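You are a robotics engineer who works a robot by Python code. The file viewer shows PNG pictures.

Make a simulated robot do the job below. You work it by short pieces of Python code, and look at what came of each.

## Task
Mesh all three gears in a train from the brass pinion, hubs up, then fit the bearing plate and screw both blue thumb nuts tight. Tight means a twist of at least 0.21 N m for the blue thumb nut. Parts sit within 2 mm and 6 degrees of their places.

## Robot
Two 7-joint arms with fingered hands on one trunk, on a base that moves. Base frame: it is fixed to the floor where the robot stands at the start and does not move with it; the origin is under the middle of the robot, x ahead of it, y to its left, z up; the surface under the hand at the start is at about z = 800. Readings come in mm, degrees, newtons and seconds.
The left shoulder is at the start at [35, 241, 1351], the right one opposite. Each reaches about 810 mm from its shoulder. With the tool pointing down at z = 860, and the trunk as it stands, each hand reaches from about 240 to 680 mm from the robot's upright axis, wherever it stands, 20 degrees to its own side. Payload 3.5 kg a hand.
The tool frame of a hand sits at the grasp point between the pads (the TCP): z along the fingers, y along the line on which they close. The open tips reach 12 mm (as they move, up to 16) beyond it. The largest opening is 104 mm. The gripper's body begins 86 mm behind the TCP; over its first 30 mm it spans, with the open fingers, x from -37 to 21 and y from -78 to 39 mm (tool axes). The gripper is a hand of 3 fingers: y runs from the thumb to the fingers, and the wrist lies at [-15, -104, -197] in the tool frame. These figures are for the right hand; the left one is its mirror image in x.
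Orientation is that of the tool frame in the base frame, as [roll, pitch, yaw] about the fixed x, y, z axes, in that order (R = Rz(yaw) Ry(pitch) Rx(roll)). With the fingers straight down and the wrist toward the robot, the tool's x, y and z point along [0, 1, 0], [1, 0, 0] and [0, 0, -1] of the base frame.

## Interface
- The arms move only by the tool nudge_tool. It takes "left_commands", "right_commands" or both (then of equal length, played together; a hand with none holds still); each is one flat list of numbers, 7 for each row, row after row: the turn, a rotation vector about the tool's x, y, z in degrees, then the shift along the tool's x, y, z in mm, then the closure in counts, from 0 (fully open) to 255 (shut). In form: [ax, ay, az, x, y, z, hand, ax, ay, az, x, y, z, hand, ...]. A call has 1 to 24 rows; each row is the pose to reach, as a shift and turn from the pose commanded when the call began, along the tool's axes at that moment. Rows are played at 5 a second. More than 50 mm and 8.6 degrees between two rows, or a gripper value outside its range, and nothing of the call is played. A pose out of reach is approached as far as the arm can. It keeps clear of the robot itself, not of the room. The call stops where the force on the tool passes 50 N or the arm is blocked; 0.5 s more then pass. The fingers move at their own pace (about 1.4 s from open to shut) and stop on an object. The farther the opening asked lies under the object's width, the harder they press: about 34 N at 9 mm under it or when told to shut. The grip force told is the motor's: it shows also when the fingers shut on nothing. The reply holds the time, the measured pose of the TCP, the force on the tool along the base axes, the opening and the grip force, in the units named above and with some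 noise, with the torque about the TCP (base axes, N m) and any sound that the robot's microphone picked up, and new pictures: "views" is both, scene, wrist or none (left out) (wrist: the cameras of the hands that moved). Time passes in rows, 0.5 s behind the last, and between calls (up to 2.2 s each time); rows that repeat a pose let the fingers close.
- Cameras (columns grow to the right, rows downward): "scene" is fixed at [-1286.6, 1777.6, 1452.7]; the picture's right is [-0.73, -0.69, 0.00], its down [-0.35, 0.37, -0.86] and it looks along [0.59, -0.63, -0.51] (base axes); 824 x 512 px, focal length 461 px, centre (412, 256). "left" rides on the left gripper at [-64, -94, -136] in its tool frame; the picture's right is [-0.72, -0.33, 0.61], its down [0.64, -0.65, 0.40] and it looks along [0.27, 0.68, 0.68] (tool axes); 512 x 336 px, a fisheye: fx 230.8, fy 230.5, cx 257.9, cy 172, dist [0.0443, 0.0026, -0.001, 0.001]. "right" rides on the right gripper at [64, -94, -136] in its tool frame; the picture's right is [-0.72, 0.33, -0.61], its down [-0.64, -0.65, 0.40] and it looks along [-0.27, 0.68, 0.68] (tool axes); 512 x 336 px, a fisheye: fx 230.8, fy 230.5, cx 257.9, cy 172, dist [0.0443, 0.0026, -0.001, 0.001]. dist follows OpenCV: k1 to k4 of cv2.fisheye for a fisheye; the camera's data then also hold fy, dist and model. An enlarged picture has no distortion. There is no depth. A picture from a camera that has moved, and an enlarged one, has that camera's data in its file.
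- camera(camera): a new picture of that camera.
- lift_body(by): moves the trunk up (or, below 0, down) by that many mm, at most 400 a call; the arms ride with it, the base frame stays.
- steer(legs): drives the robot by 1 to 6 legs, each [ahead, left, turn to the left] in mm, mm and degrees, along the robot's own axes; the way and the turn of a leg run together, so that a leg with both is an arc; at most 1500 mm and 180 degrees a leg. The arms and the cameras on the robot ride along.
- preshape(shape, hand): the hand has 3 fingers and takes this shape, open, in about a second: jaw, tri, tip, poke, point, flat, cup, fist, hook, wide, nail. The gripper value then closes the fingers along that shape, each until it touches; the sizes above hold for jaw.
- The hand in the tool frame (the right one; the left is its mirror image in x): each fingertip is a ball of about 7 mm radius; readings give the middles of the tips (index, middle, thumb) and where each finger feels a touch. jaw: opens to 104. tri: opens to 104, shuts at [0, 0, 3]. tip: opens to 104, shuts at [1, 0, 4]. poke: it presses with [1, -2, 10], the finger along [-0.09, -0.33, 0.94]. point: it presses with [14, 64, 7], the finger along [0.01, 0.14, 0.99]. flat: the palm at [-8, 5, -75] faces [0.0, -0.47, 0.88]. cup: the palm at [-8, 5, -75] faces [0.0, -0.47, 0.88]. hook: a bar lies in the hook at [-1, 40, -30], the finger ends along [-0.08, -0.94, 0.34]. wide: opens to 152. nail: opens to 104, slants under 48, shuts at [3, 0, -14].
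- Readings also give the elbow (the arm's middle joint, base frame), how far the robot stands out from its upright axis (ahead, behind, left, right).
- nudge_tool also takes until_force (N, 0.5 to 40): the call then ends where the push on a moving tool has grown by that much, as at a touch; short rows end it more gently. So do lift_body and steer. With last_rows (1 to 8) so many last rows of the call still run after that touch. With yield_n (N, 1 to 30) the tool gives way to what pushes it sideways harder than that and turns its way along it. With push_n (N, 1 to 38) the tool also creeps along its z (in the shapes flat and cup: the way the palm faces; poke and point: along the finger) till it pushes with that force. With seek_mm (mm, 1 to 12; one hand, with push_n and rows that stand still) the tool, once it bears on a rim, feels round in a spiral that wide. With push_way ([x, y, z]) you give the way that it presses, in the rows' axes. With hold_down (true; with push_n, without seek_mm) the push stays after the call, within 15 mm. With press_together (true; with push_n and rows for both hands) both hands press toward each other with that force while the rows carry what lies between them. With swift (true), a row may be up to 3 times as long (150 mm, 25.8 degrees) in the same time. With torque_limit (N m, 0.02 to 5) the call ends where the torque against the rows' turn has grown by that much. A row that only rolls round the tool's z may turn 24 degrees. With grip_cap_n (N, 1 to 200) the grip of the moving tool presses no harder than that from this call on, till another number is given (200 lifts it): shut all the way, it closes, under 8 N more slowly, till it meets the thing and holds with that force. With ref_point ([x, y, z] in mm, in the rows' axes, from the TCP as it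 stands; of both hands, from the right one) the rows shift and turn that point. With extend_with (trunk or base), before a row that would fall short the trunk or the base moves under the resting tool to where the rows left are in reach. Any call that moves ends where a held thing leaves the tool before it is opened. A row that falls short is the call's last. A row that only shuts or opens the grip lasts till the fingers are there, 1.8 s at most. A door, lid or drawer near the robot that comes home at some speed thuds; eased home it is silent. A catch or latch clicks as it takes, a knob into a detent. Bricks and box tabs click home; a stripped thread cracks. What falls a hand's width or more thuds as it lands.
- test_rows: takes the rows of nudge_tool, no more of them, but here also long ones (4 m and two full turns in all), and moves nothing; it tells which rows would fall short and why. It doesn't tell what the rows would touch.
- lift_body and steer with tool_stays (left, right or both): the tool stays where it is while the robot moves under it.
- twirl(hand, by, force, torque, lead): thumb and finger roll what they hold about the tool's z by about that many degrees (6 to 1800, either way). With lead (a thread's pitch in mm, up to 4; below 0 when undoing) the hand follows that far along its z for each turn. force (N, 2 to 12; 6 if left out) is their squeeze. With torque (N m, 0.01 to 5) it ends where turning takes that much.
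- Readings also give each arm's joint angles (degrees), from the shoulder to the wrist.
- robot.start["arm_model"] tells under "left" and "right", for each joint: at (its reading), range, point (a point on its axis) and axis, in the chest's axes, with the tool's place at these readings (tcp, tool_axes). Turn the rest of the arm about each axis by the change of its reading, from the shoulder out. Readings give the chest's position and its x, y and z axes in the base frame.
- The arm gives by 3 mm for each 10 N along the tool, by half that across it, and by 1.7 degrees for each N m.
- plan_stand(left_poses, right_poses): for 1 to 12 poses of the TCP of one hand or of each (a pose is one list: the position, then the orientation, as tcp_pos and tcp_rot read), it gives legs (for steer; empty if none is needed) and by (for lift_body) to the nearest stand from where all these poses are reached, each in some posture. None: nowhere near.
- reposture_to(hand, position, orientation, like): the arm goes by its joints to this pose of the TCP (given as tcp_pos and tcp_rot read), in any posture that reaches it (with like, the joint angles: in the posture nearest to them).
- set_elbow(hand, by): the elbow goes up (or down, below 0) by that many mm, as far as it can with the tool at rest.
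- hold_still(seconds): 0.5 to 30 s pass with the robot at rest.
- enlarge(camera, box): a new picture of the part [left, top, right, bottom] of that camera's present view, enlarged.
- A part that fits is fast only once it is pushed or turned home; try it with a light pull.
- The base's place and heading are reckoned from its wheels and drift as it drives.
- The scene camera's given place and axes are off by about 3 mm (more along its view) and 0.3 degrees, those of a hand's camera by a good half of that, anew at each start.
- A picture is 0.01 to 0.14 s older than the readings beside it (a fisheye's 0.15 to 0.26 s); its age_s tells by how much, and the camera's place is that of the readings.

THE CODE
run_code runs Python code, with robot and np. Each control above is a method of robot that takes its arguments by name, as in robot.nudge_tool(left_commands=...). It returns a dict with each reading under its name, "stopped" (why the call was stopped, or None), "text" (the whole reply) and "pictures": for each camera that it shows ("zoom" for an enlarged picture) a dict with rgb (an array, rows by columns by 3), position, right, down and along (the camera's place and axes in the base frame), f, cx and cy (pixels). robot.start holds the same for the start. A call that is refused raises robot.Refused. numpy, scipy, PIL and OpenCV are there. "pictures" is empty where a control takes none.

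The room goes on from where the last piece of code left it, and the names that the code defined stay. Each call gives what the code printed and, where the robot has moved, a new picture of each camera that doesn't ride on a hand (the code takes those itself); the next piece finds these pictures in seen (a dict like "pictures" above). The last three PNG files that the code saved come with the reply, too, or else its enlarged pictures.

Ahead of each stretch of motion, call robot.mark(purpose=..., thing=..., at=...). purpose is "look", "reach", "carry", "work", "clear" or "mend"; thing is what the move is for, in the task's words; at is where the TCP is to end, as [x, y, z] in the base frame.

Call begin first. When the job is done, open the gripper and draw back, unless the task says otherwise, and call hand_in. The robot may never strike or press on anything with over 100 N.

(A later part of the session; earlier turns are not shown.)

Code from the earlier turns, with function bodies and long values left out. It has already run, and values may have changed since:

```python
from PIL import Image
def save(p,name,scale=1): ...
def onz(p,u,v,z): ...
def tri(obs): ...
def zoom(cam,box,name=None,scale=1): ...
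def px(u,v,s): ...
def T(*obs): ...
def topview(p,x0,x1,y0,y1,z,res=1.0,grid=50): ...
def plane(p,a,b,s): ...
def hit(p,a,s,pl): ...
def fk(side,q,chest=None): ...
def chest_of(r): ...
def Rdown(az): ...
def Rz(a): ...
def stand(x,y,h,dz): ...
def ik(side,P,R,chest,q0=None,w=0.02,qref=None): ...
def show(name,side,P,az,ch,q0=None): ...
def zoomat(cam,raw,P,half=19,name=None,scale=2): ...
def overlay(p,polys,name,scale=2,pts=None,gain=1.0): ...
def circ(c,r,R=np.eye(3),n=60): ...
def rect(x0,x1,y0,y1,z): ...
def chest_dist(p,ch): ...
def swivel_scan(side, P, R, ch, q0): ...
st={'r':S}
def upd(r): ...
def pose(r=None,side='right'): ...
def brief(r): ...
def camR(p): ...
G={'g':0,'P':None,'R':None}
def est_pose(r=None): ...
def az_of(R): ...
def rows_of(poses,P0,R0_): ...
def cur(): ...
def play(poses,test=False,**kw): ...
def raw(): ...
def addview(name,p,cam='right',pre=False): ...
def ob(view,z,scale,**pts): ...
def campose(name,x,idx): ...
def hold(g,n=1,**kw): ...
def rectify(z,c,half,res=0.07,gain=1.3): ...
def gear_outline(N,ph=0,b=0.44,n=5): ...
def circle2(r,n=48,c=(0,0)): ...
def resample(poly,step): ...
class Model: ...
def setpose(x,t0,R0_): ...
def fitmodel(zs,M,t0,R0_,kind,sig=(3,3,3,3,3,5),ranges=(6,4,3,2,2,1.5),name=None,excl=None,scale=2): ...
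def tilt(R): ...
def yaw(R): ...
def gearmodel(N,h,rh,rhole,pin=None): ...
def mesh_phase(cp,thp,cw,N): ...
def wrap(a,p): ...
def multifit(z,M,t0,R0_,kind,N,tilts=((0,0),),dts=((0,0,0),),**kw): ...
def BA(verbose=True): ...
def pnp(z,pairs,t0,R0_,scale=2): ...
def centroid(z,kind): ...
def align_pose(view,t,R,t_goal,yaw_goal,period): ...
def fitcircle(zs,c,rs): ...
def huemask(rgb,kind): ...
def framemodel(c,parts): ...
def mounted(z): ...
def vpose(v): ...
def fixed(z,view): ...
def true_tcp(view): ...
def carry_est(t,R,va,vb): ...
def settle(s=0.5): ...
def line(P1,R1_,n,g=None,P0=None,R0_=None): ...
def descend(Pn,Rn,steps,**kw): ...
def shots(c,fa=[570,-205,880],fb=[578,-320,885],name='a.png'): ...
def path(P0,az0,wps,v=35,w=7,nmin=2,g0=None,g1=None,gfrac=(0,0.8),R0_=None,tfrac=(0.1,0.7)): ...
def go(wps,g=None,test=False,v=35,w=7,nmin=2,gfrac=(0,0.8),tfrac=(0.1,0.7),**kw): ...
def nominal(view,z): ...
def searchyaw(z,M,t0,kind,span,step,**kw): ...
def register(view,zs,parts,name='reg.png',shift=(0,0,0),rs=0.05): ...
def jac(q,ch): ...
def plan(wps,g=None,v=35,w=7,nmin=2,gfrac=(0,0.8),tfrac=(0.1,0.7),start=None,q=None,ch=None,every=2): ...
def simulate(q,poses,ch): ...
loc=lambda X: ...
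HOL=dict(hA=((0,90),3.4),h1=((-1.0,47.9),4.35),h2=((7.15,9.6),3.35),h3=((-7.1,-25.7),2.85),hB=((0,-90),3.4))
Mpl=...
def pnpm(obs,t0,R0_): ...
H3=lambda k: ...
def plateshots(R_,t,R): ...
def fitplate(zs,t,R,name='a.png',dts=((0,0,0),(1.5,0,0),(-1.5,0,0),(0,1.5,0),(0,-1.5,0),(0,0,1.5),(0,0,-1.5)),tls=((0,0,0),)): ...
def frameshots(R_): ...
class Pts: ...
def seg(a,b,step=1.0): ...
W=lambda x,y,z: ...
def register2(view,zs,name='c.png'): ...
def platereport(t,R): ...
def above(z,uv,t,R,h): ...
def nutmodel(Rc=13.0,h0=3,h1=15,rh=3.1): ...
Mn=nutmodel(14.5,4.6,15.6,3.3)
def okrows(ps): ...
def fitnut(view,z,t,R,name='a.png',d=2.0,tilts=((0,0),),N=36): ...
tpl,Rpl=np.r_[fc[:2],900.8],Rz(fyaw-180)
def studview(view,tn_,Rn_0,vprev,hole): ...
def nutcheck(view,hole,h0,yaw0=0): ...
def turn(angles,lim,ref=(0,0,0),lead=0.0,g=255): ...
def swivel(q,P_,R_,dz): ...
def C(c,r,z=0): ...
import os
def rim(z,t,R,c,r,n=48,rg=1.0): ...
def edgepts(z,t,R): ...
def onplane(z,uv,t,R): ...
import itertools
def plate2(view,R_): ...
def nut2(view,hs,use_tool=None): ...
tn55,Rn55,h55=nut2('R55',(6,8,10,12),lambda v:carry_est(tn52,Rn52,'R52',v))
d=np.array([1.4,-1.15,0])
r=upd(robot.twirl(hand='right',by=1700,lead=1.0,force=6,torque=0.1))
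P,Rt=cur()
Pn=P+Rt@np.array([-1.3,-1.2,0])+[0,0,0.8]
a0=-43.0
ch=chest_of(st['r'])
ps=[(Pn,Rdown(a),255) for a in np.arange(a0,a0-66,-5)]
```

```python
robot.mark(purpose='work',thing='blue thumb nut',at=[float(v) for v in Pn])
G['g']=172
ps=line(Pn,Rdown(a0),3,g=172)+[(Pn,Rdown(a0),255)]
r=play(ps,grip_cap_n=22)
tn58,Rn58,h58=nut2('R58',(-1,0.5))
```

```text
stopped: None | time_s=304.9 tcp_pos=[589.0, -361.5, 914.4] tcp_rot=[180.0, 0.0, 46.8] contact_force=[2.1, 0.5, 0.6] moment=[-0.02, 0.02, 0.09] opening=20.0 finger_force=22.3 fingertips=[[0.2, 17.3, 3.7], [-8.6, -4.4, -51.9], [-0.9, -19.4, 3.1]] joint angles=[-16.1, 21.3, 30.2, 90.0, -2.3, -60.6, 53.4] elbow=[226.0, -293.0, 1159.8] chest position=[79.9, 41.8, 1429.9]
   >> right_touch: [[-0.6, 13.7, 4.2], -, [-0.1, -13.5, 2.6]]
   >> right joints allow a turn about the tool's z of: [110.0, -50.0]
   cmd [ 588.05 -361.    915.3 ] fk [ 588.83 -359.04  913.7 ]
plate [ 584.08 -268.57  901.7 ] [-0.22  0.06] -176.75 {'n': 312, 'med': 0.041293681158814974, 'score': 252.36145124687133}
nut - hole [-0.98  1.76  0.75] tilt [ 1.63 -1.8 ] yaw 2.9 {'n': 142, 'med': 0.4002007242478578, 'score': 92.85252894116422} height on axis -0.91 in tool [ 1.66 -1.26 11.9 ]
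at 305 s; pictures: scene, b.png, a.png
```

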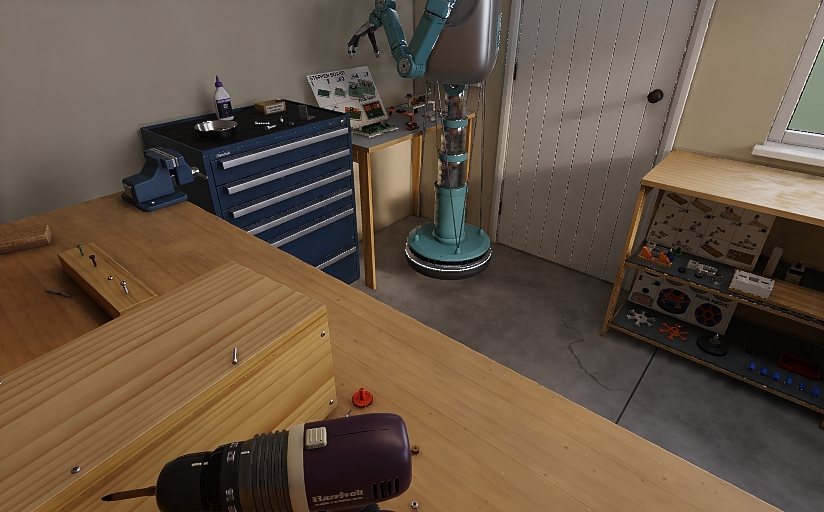

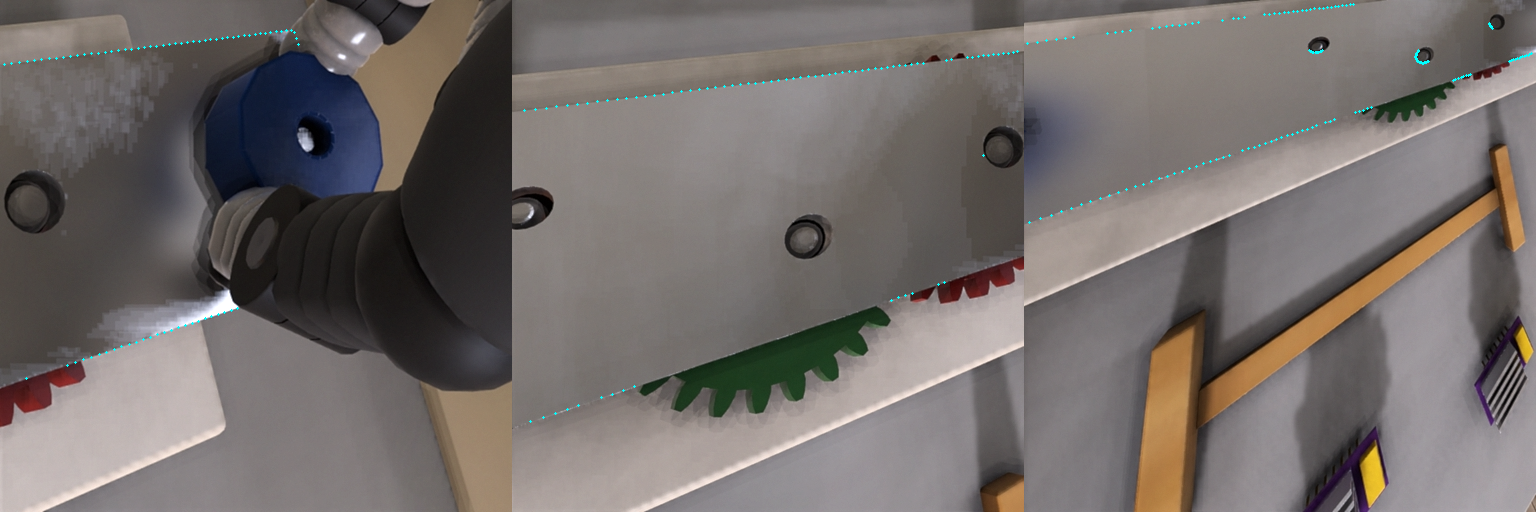

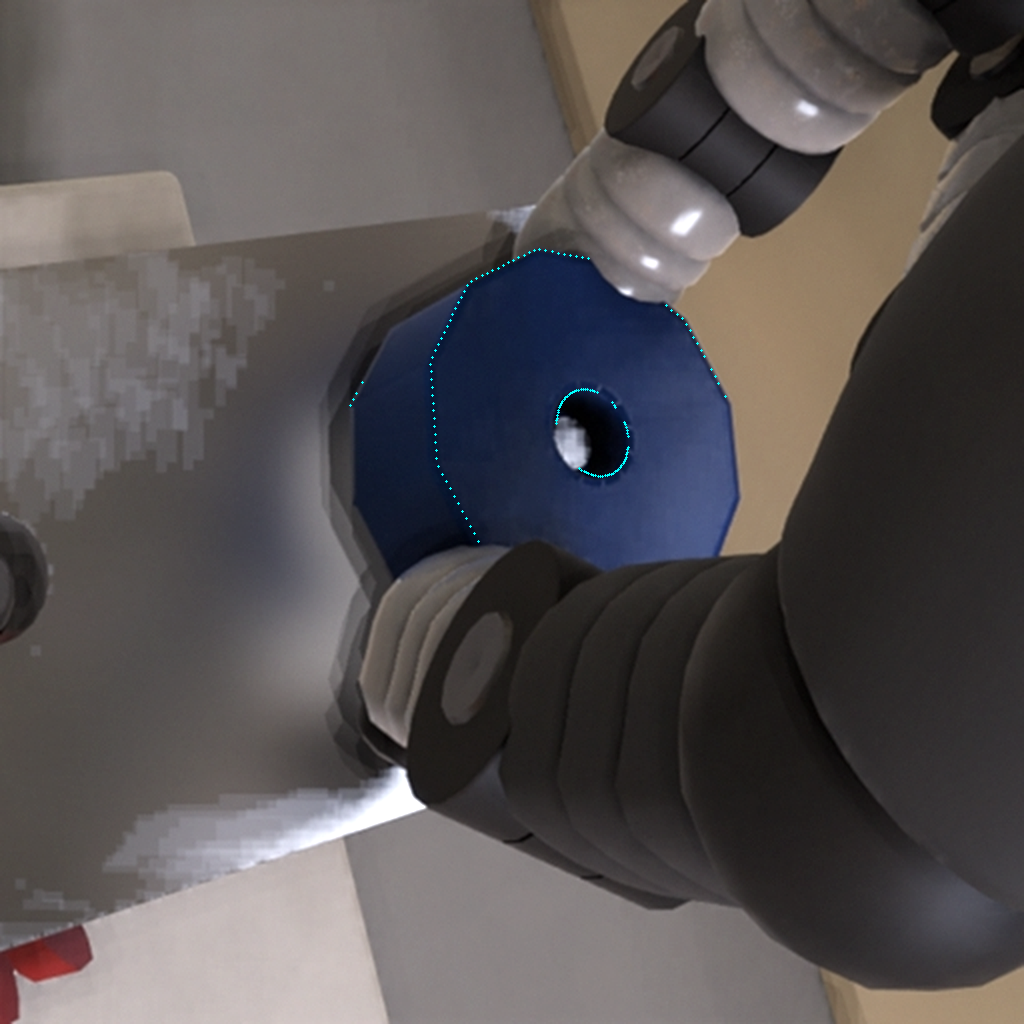

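```python
r=turn(np.arange(1,25)*2.5,0.21,ref=(0.3,-0.3,0))
print([l for l in r['text'].split('\n') if 'sound' in l or 'torque' in l])
tn59,Rn59,h59=nut2('R59',(-1,0.5))
```

```text
stopped: stopped in row 10 (right hand): the torque grew by the amount asked; the commanded pose is now the measured one | time_s=308.5 tcp_pos=[587.8, -360.7, 914.2] tcp_rot=[179.9, -0.1, 26.3] contact_force=[0.6, -0.1, 0.0] moment=[0.01, -0.04, 0.28] opening=19.9 finger_force=21.8 fingertips=[[2.9, 17.1, 4.3], [-9.1, -2.6, -58.4], [-0.9, -19.4, 3.1]] joint angles=[-6.9, 16.2, 32.6, 86.8, -15.8, -71.9, 66.9] elbow=[250.5, -254.3, 1143.1] chest position=[79.1, 41.4, 1431.5]
   >> right_touch: [[0.2, 12.9, 3.1], -, [-0.2, -14.3, 2.8]]
   >> right joints allow a turn about the tool's z of: [90.0, -70.0]
   >> stopped in row 10 (right hand): the torque grew by the amount asked; the commanded pose is now the measured one
['stopped in row 10 (right hand): the torque grew by the amount asked; the commanded pose is now the measured one']
plate [ 583.01 -269.68  901.87] [-0.16 -0.1 ] -176.07 {'n': 462, 'med': 0.24586530464312956, 'score': 410.70842275255586}
nut - hole [-0.18  1.08 -0.32] tilt [-0.13 -0.69] yaw 20.3 {'n': 175, 'med': 0.1620545240176606, 'score': 148.16044212559666} height on axis -1.35 in tool [ 0.28 -0.   13.5 ]
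at 309 s; pictures: scene, b.png, a.png
```

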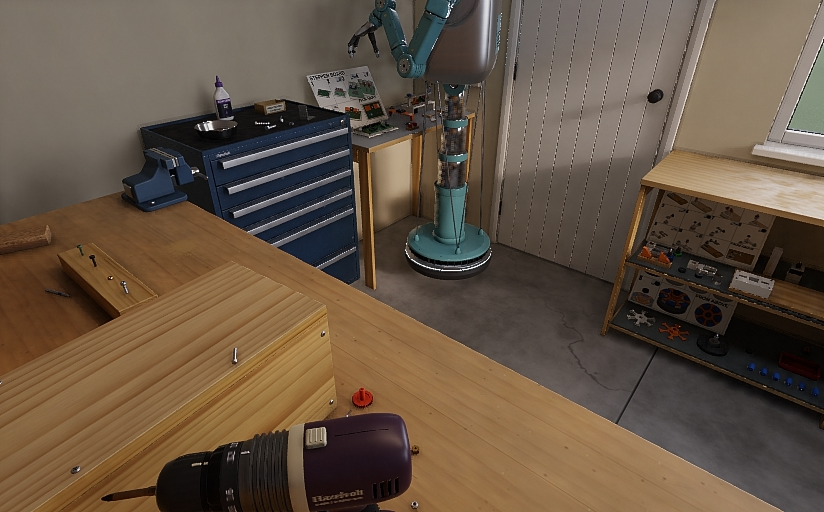

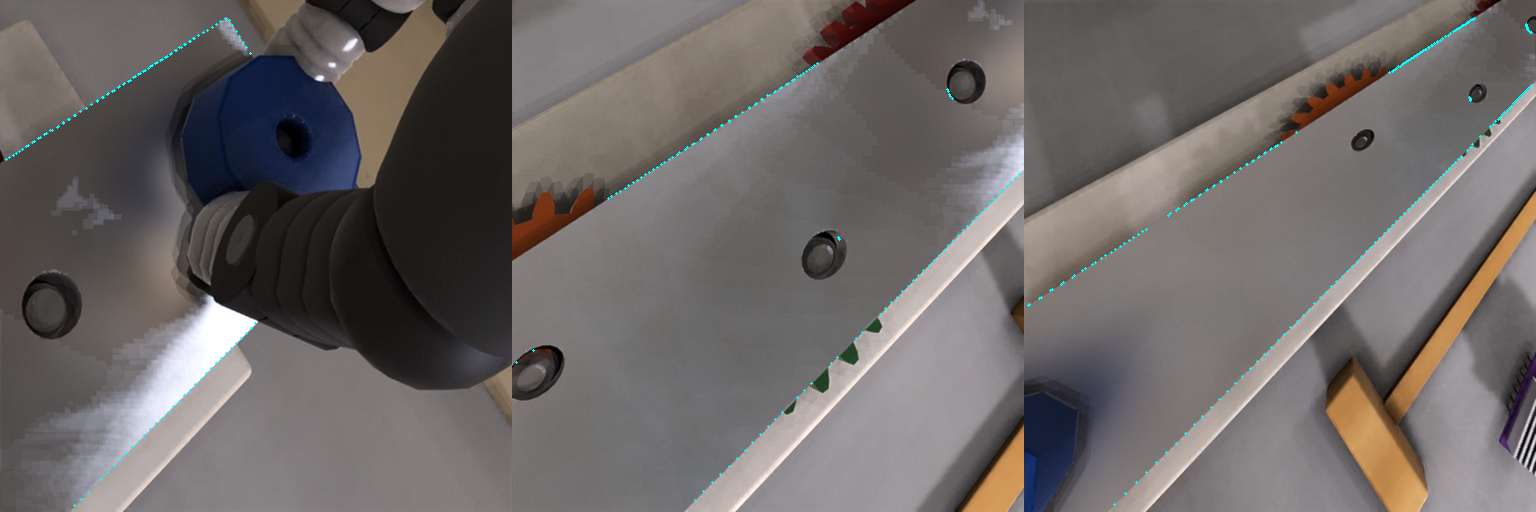

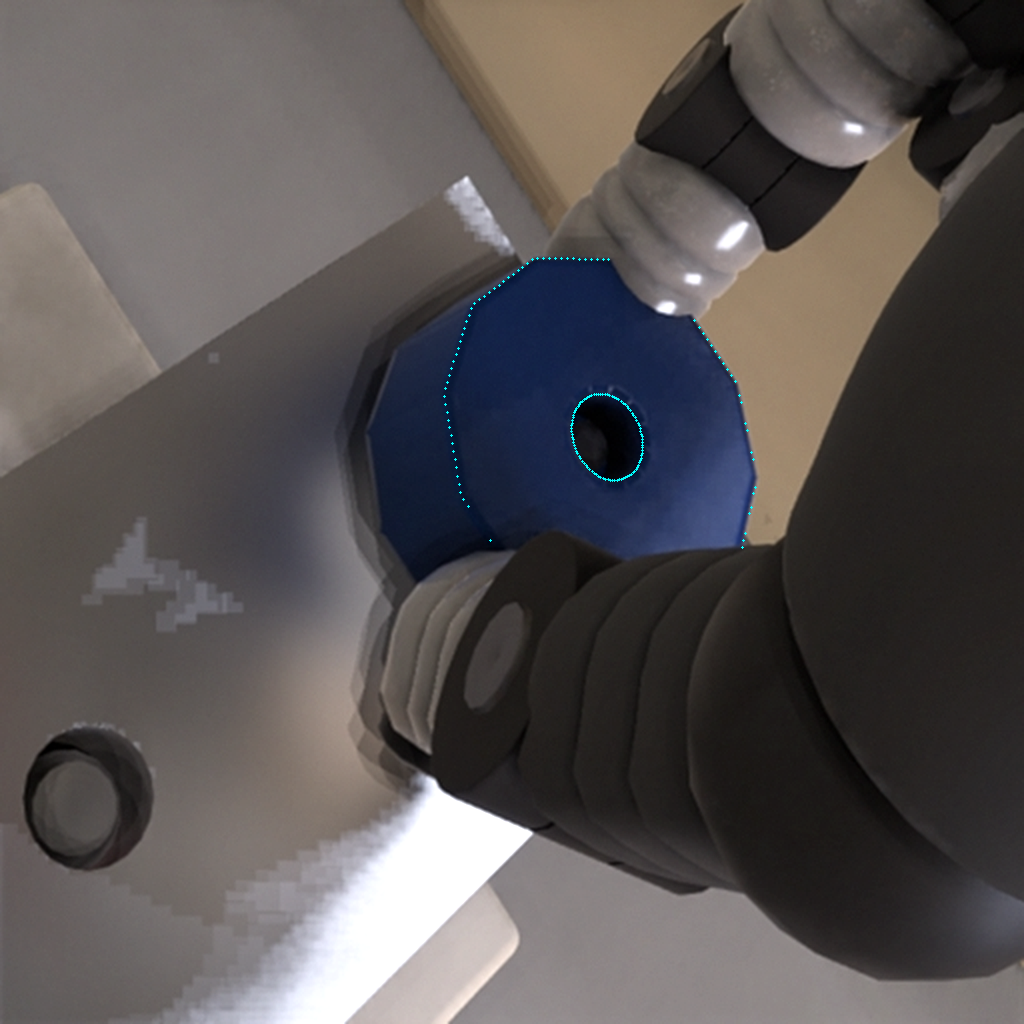

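```python
r=turn([1,2,3,3.5],0.06,ref=(0.0,-0.3,0))
```

```text
stopped: stopped in row 4 (right hand): the torque grew by the amount asked; the commanded pose is now the measured one | time_s=310.2 tcp_pos=[588.1, -360.8, 915.0] tcp_rot=[179.9, -0.1, 23.5] contact_force=[-1.1, -0.4, -0.2] moment=[0.01, -0.03, 0.35] opening=20.3 finger_force=21.8 fingertips=[[2.9, 17.1, 4.3], [-9.1, -2.6, -58.4], [0.2, -19.3, 2.8]] joint angles=[-5.8, 15.7, 33.0, 86.2, -17.3, -73.3, 68.7] elbow=[254.3, -247.7, 1145.1] chest position=[79.1, 41.5, 1431.5]
   >> right_touch: [[1.1, 12.6, 4.1], -, [1.0, -14.5, 3.1]]
   >> right joints allow a turn about the tool's z of: [90.0, -80.0]
   >> stopped in row 4 (right hand): the torque grew by the amount asked; the commanded pose is now the measured one
at 310 s; pictures: scene
```

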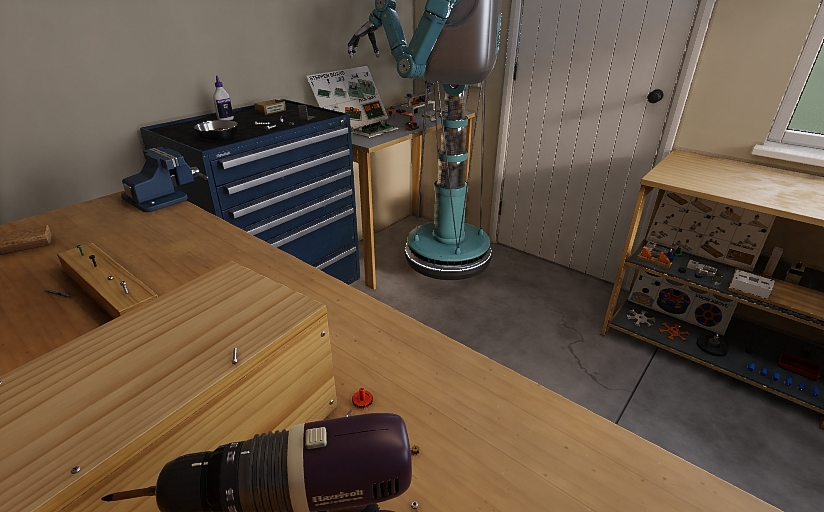

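```python
P,Rt=cur(); a=az_of(Rt); print(P,a)
for end in ([470,-300,1000,-25],[460,-270,1010,-20],[480,-310,990,-35]):
    ps,q=plan([[P[0],P[1],P[2]+22,a],[P[0]-10,P[1]+5,P[2]+50,a+4],end],g=100,v=30,every=3); okrows(ps)
```

```text
[ 587.77 -360.87  915.2 ] -66.50017453301382
rows 11
   [ 588. -361.  926.] -67 [ -6.  16.  33.  88. -17. -75.  68.] elbow [ 254. -248. 1145.] chest 163
   [ 562. -348.  978.] -57 [-15.  15.  35. 106. -10. -81.  58.] elbow [ 213. -268. 1149.] chest 161
   [ 511. -321.  997.] -39 [-30.  13.  35. 122.   0. -75.  48.] elbow [ 142. -295. 1171.] chest 149
   [ 472. -301. 1000.] -26 [-42.  12.  34. 129.   6. -66.  42.] elbow [  95. -314. 1201.] chest 145
   [ 470. -300. 1000.] -25 [-42.  12.  34. 129.   7. -65.  42.] elbow [  93. -314. 1202.] chest 146
max step 23.5 6.8 11
rows 11
   [ 588. -361.  927.] -67 [ -6.  16.  33.  89. -17. -76.  68.] elbow [ 254. -249. 1145.] chest 163
   [ 558. -344.  983.] -55 [-16.  15.  35. 109.  -9. -81.  57.] elbow [ 208. -270. 1150.] chest 160
   [ 503. -304. 1006.] -35 [-32.  12.  34. 126.   1. -75.  47.] elbow [ 133. -296. 1174.] chest 146
   [ 462. -271. 1010.] -21 [-44.  11.  31. 134.   5. -66.  41.] elbow [  86. -313. 1205.] chest 143
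   [ 460. -270. 1010.] -20 [-44.  11.  31. 134.   6. -66.  40.] elbow [  85. -314. 1206.] chest 143
max step 27.3 7.5 11
rows 9
   [ 588. -361.  927.] -67 [ -6.  16.  33.  89. -17. -76.  68.] elbow [ 254. -249. 1145.] chest 163
   [ 555. -345.  978.] -55 [-17.  15.  35. 108.  -9. -81.  58.] elbow [ 205. -270. 1150.] chest 158
   [ 491. -315.  990.] -38 [-34.  10.  34. 124.  -1. -72.  49.] elbow [ 121. -292. 1176.] chest 136
   [ 480. -310.  990.] -35 [-37.  10.  34. 126.   0. -70.  48.] elbow [ 108. -295. 1183.] chest 133
max step 28.3 6.8 9
at 310 s; pictures: none, as the robot has not moved
```

```python
end=[470,-300,1000,-25]
robot.mark(purpose='clear',thing='blue thumb nut',at=end[:3])
r=hold(148)
P,Rt=cur()
ps,q=plan([[P[0],P[1],P[2]+22,a],[P[0]-10,P[1]+5,P[2]+50,a+4],end],g=40,gfrac=(0.3,0.9),v=30,every=30)
if okrows(ps): r=play(ps)
R60=raw(); nominal('R60',R60)
Image.fromarray(R60['rgb']).resize((1024,672),Image.LANCZOS).save('a.png')
Z=zoomat('right',R60,np.array([580,-270,870.]),75); Image.fromarray(np.clip(Z['rgb']*1.3,0,255).astype(np.uint8)).resize((1200,1200),Image.LANCZOS).save('b.png')
```

```text
stopped: None | time_s=311.6 tcp_pos=[588.6, -361.8, 914.0] tcp_rot=[179.9, -0.1, 22.9] contact_force=[0.1, 0.3, -0.6] moment=[-0.01, 0.0, 0.0] opening=42.4 finger_force=0.1 fingertips=[[-0.2, 29.1, 3.6], [-8.9, -4.3, -47.6], [0.2, -30.1, 3.1]] joint angles=[-5.5, 15.6, 33.0, 86.0, -17.7, -73.6, 69.1] elbow=[258.9, -247.3, 1146.5] chest position=[79.4, 41.6, 1431.5]
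   >> left_mean force: [0.12, 0.14, 0.12]
   >> right_mean force: [-0.38, -0.14, 0.15]
   >> right joints allow a turn about the tool's z of: [90.0, -80.0]
   cmd [ 587.77 -360.87  915.2 ] fk [ 587.77 -360.63  915.17]
rows 11
   [ 588. -361.  926.] -67 [ -6.  16.  33.  88. -17. -75.  68.] elbow [ 254. -248. 1145.] chest 163
   [ 470. -300. 1000.] -25 [-42.  12.  34. 129.   7. -65.  42.] elbow [  93. -314. 1202.] chest 145
max step 23.5 6.8 11
stopped: None | time_s=314.2 tcp_pos=[471.1, -299.5, 999.6] tcp_rot=[179.9, 0.2, 64.6] contact_force=[-0.1, -0.4, -0.1] moment=[0.02, -0.01, -0.01] opening=86.9 finger_force=0.0 fingertips=[[-0.3, 49.4, 4.3], [-8.8, -3.1, -47.2], [-0.2, -52.1, 2.0]] joint angles=[-42.8, 12.3, 32.8, 129.4, 5.6, -65.4, 43.7] elbow=[95.6, -315.0, 1202.9] chest position=[79.3, 41.5, 1431.6]
   >> right joints allow a turn about the tool's z of: [260.0, -250.0]
   cmd [ 470. -300. 1000.] fk [ 469.94 -297.91  999.79]
at 314 s; pictures: scene, a.png, b.png
```

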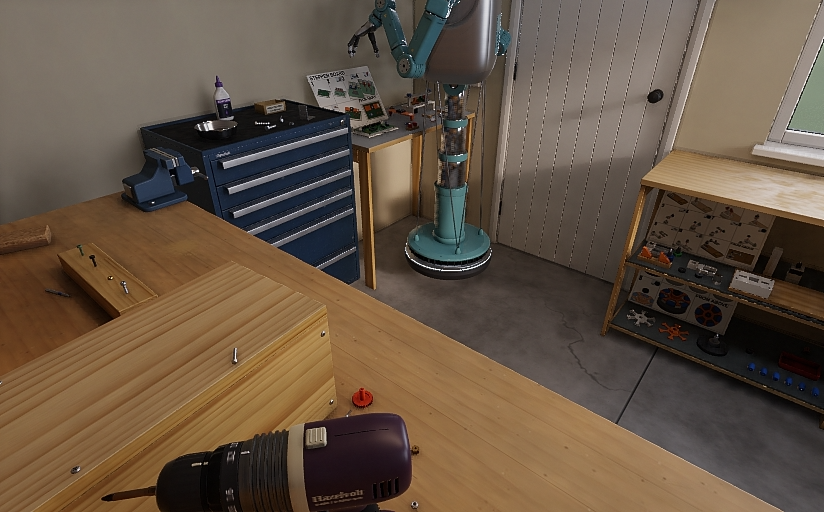

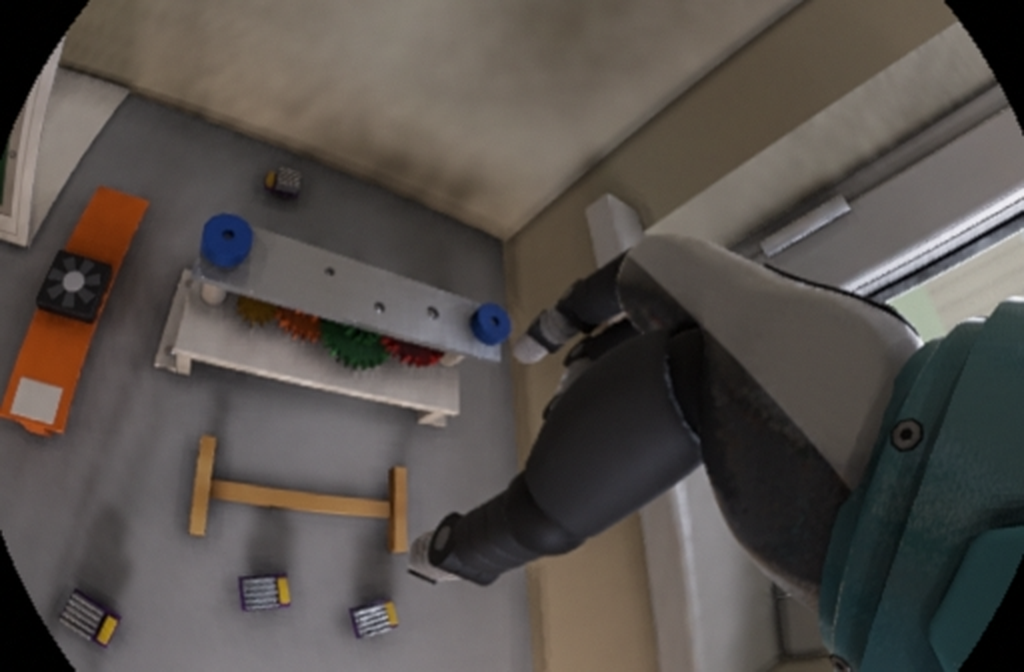

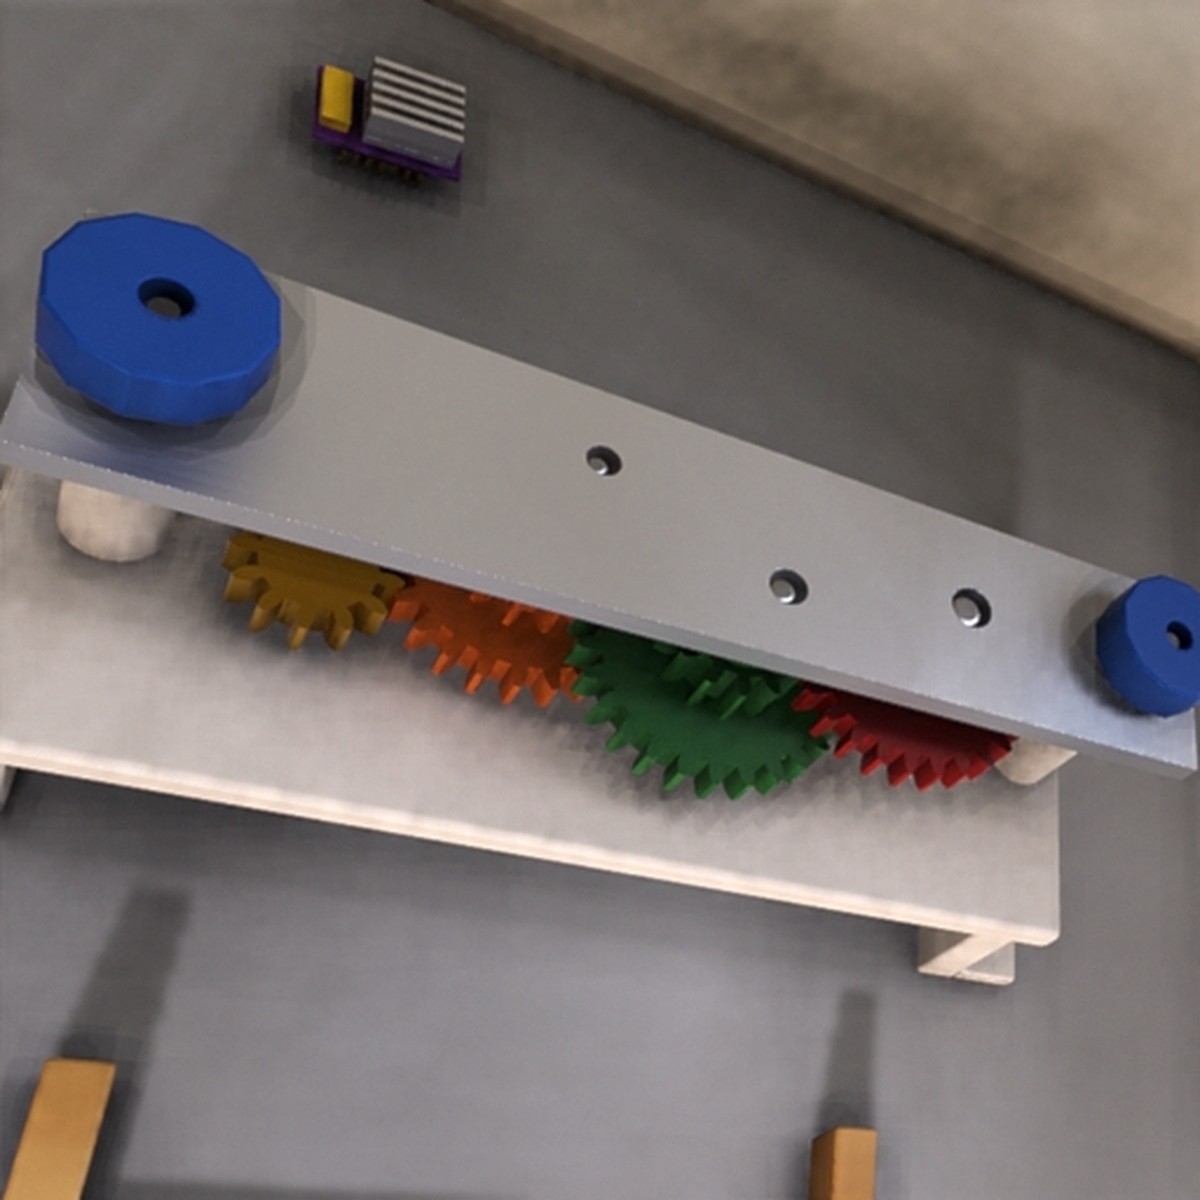

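```python
zz=[fixed(zoomat('right',R60,tpl+Rpl@np.array(c),h),'R60') for c,h in (((0,75,0),30),((0,5,0),36),((0,-70,0),40))]
c=[fitmodel(zz,Mpl,tpl+np.array(d),Rpl,'frame',ranges=(12,8,5,3,2),sig=(5,5,5,.3,.3,.3)) for d in itertools.product((-2,0,2,4),(-2,0,2,4),(-1.5,1.5))]
b=max(c,key=lambda b:b[2]['score']); tF,RF,i=fitmodel(zz,Mpl,b[0],b[1],'frame',ranges=(3,2,1.5,1.5),sig=(8,8,8,3,3,3),name='a.png',scale=1); print('plate',tF,tilt(RF),yaw(RF),i)
ims=[]
for k in ('hB','hA'):
    h=tF+RF@np.array([*HOL[k][0],0]); zf=fixed(zoomat('right',R60,h+[0,0,8],22),'R60')
    c=[fitmodel(zf,Mn,h+[0,0,hh],Rz(a),'blue',sig=(.7,.7,3,1,1,5),ranges=(8,6,4,3,2)) for hh in (-1.5,0,1.5) for a in range(0,30,6)]
    b=max(c,key=lambda b:b[2]['score']); t,R,i=fitmodel(zf,Mn,b[0],b[1],'blue',sig=(3,3,3,5,5,5),ranges=(3,2,2,1.5),name='t.png',scale=1); ims.append(np.array(Image.open('t.png')))
    o=np.array(zf['position']); top=t+R@[0,0,15.6]; d=top-o; s=((h-o)[:2]@d[:2])/(d[:2]@d[:2])
    print(k,'nut-hole',t-h,'tilt',tilt(R),'height on axis',round((o+d*s)[2]-15.6-h[2],2),i)
os.remove('t.png'); Image.fromarray(np.concatenate(ims,1)).save('b.png')
g=[zoomat('right',R60,np.array(p,float),24)['rgb'] for p in ((568,-226,858),(566,-262,864),(570,-298,872))]
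Image.fromarray(np.clip(np.concatenate(g,1)*1.6,0,255).astype(np.uint8)).save('c.png')
```

```text
plate [ 581.12 -269.05  900.98] [-0.2   0.04] -176.59862441948735 {'n': 594, 'med': 0.00401980788645751, 'score': 489.8860114320162}
hB nut-hole [-0.98  0.38 -0.19] tilt [-0.41 -0.07] height on axis -1.57 {'n': 323, 'med': 0.22794285201397363, 'score': 255.98298803898933}
hA nut-hole [-0.34  0.99 -0.53] tilt [ 0.92 -1.54] height on axis -0.95 {'n': 311, 'med': 0.2540700924538192, 'score': 234.24067031890053}
at 314 s; pictures: a.png, b.png, c.png
```

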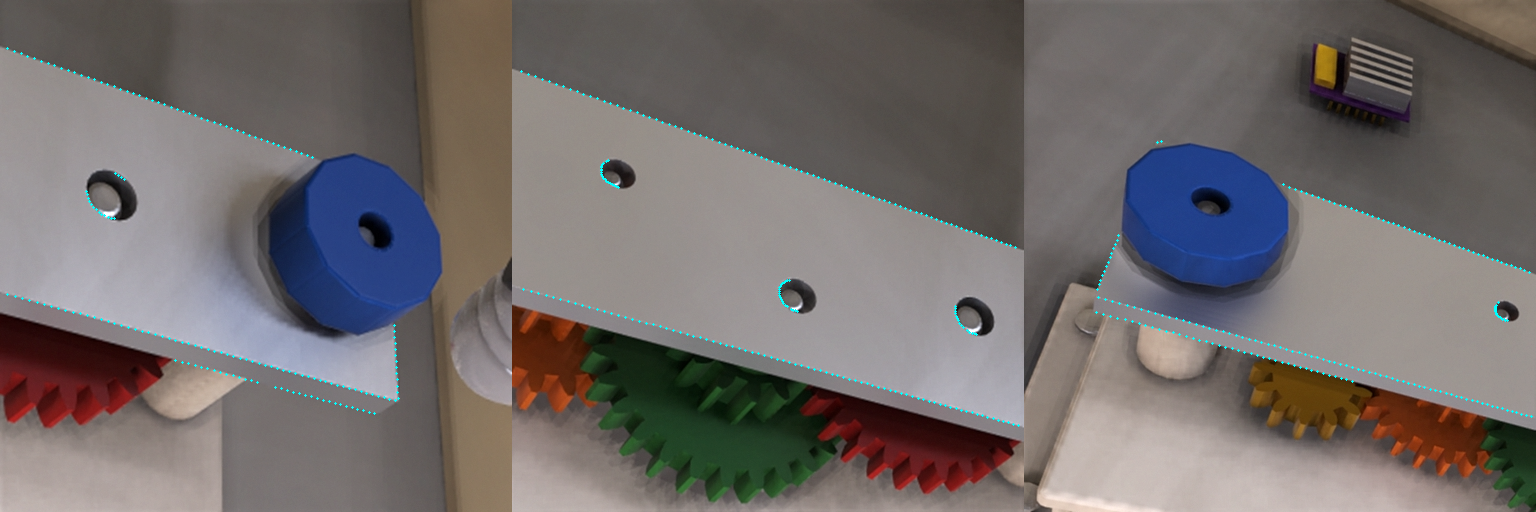

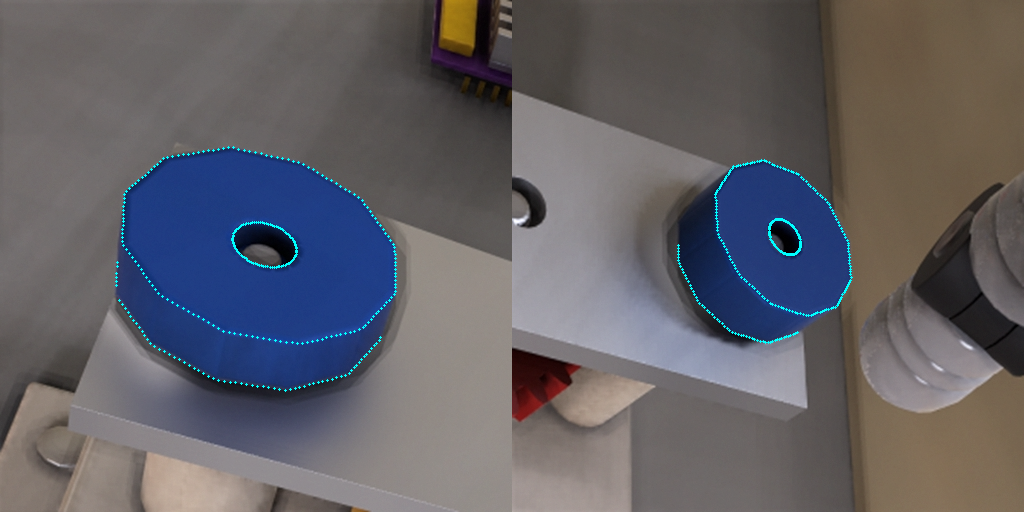

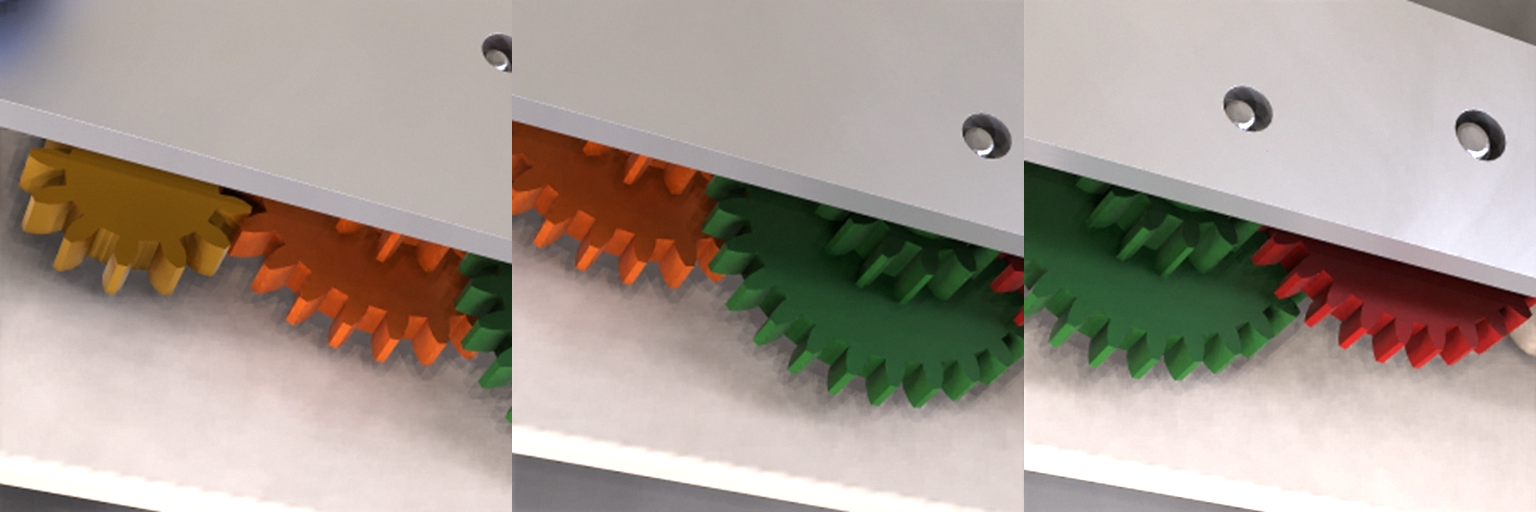

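Request:
hand_in()

```text
Handed in.
```

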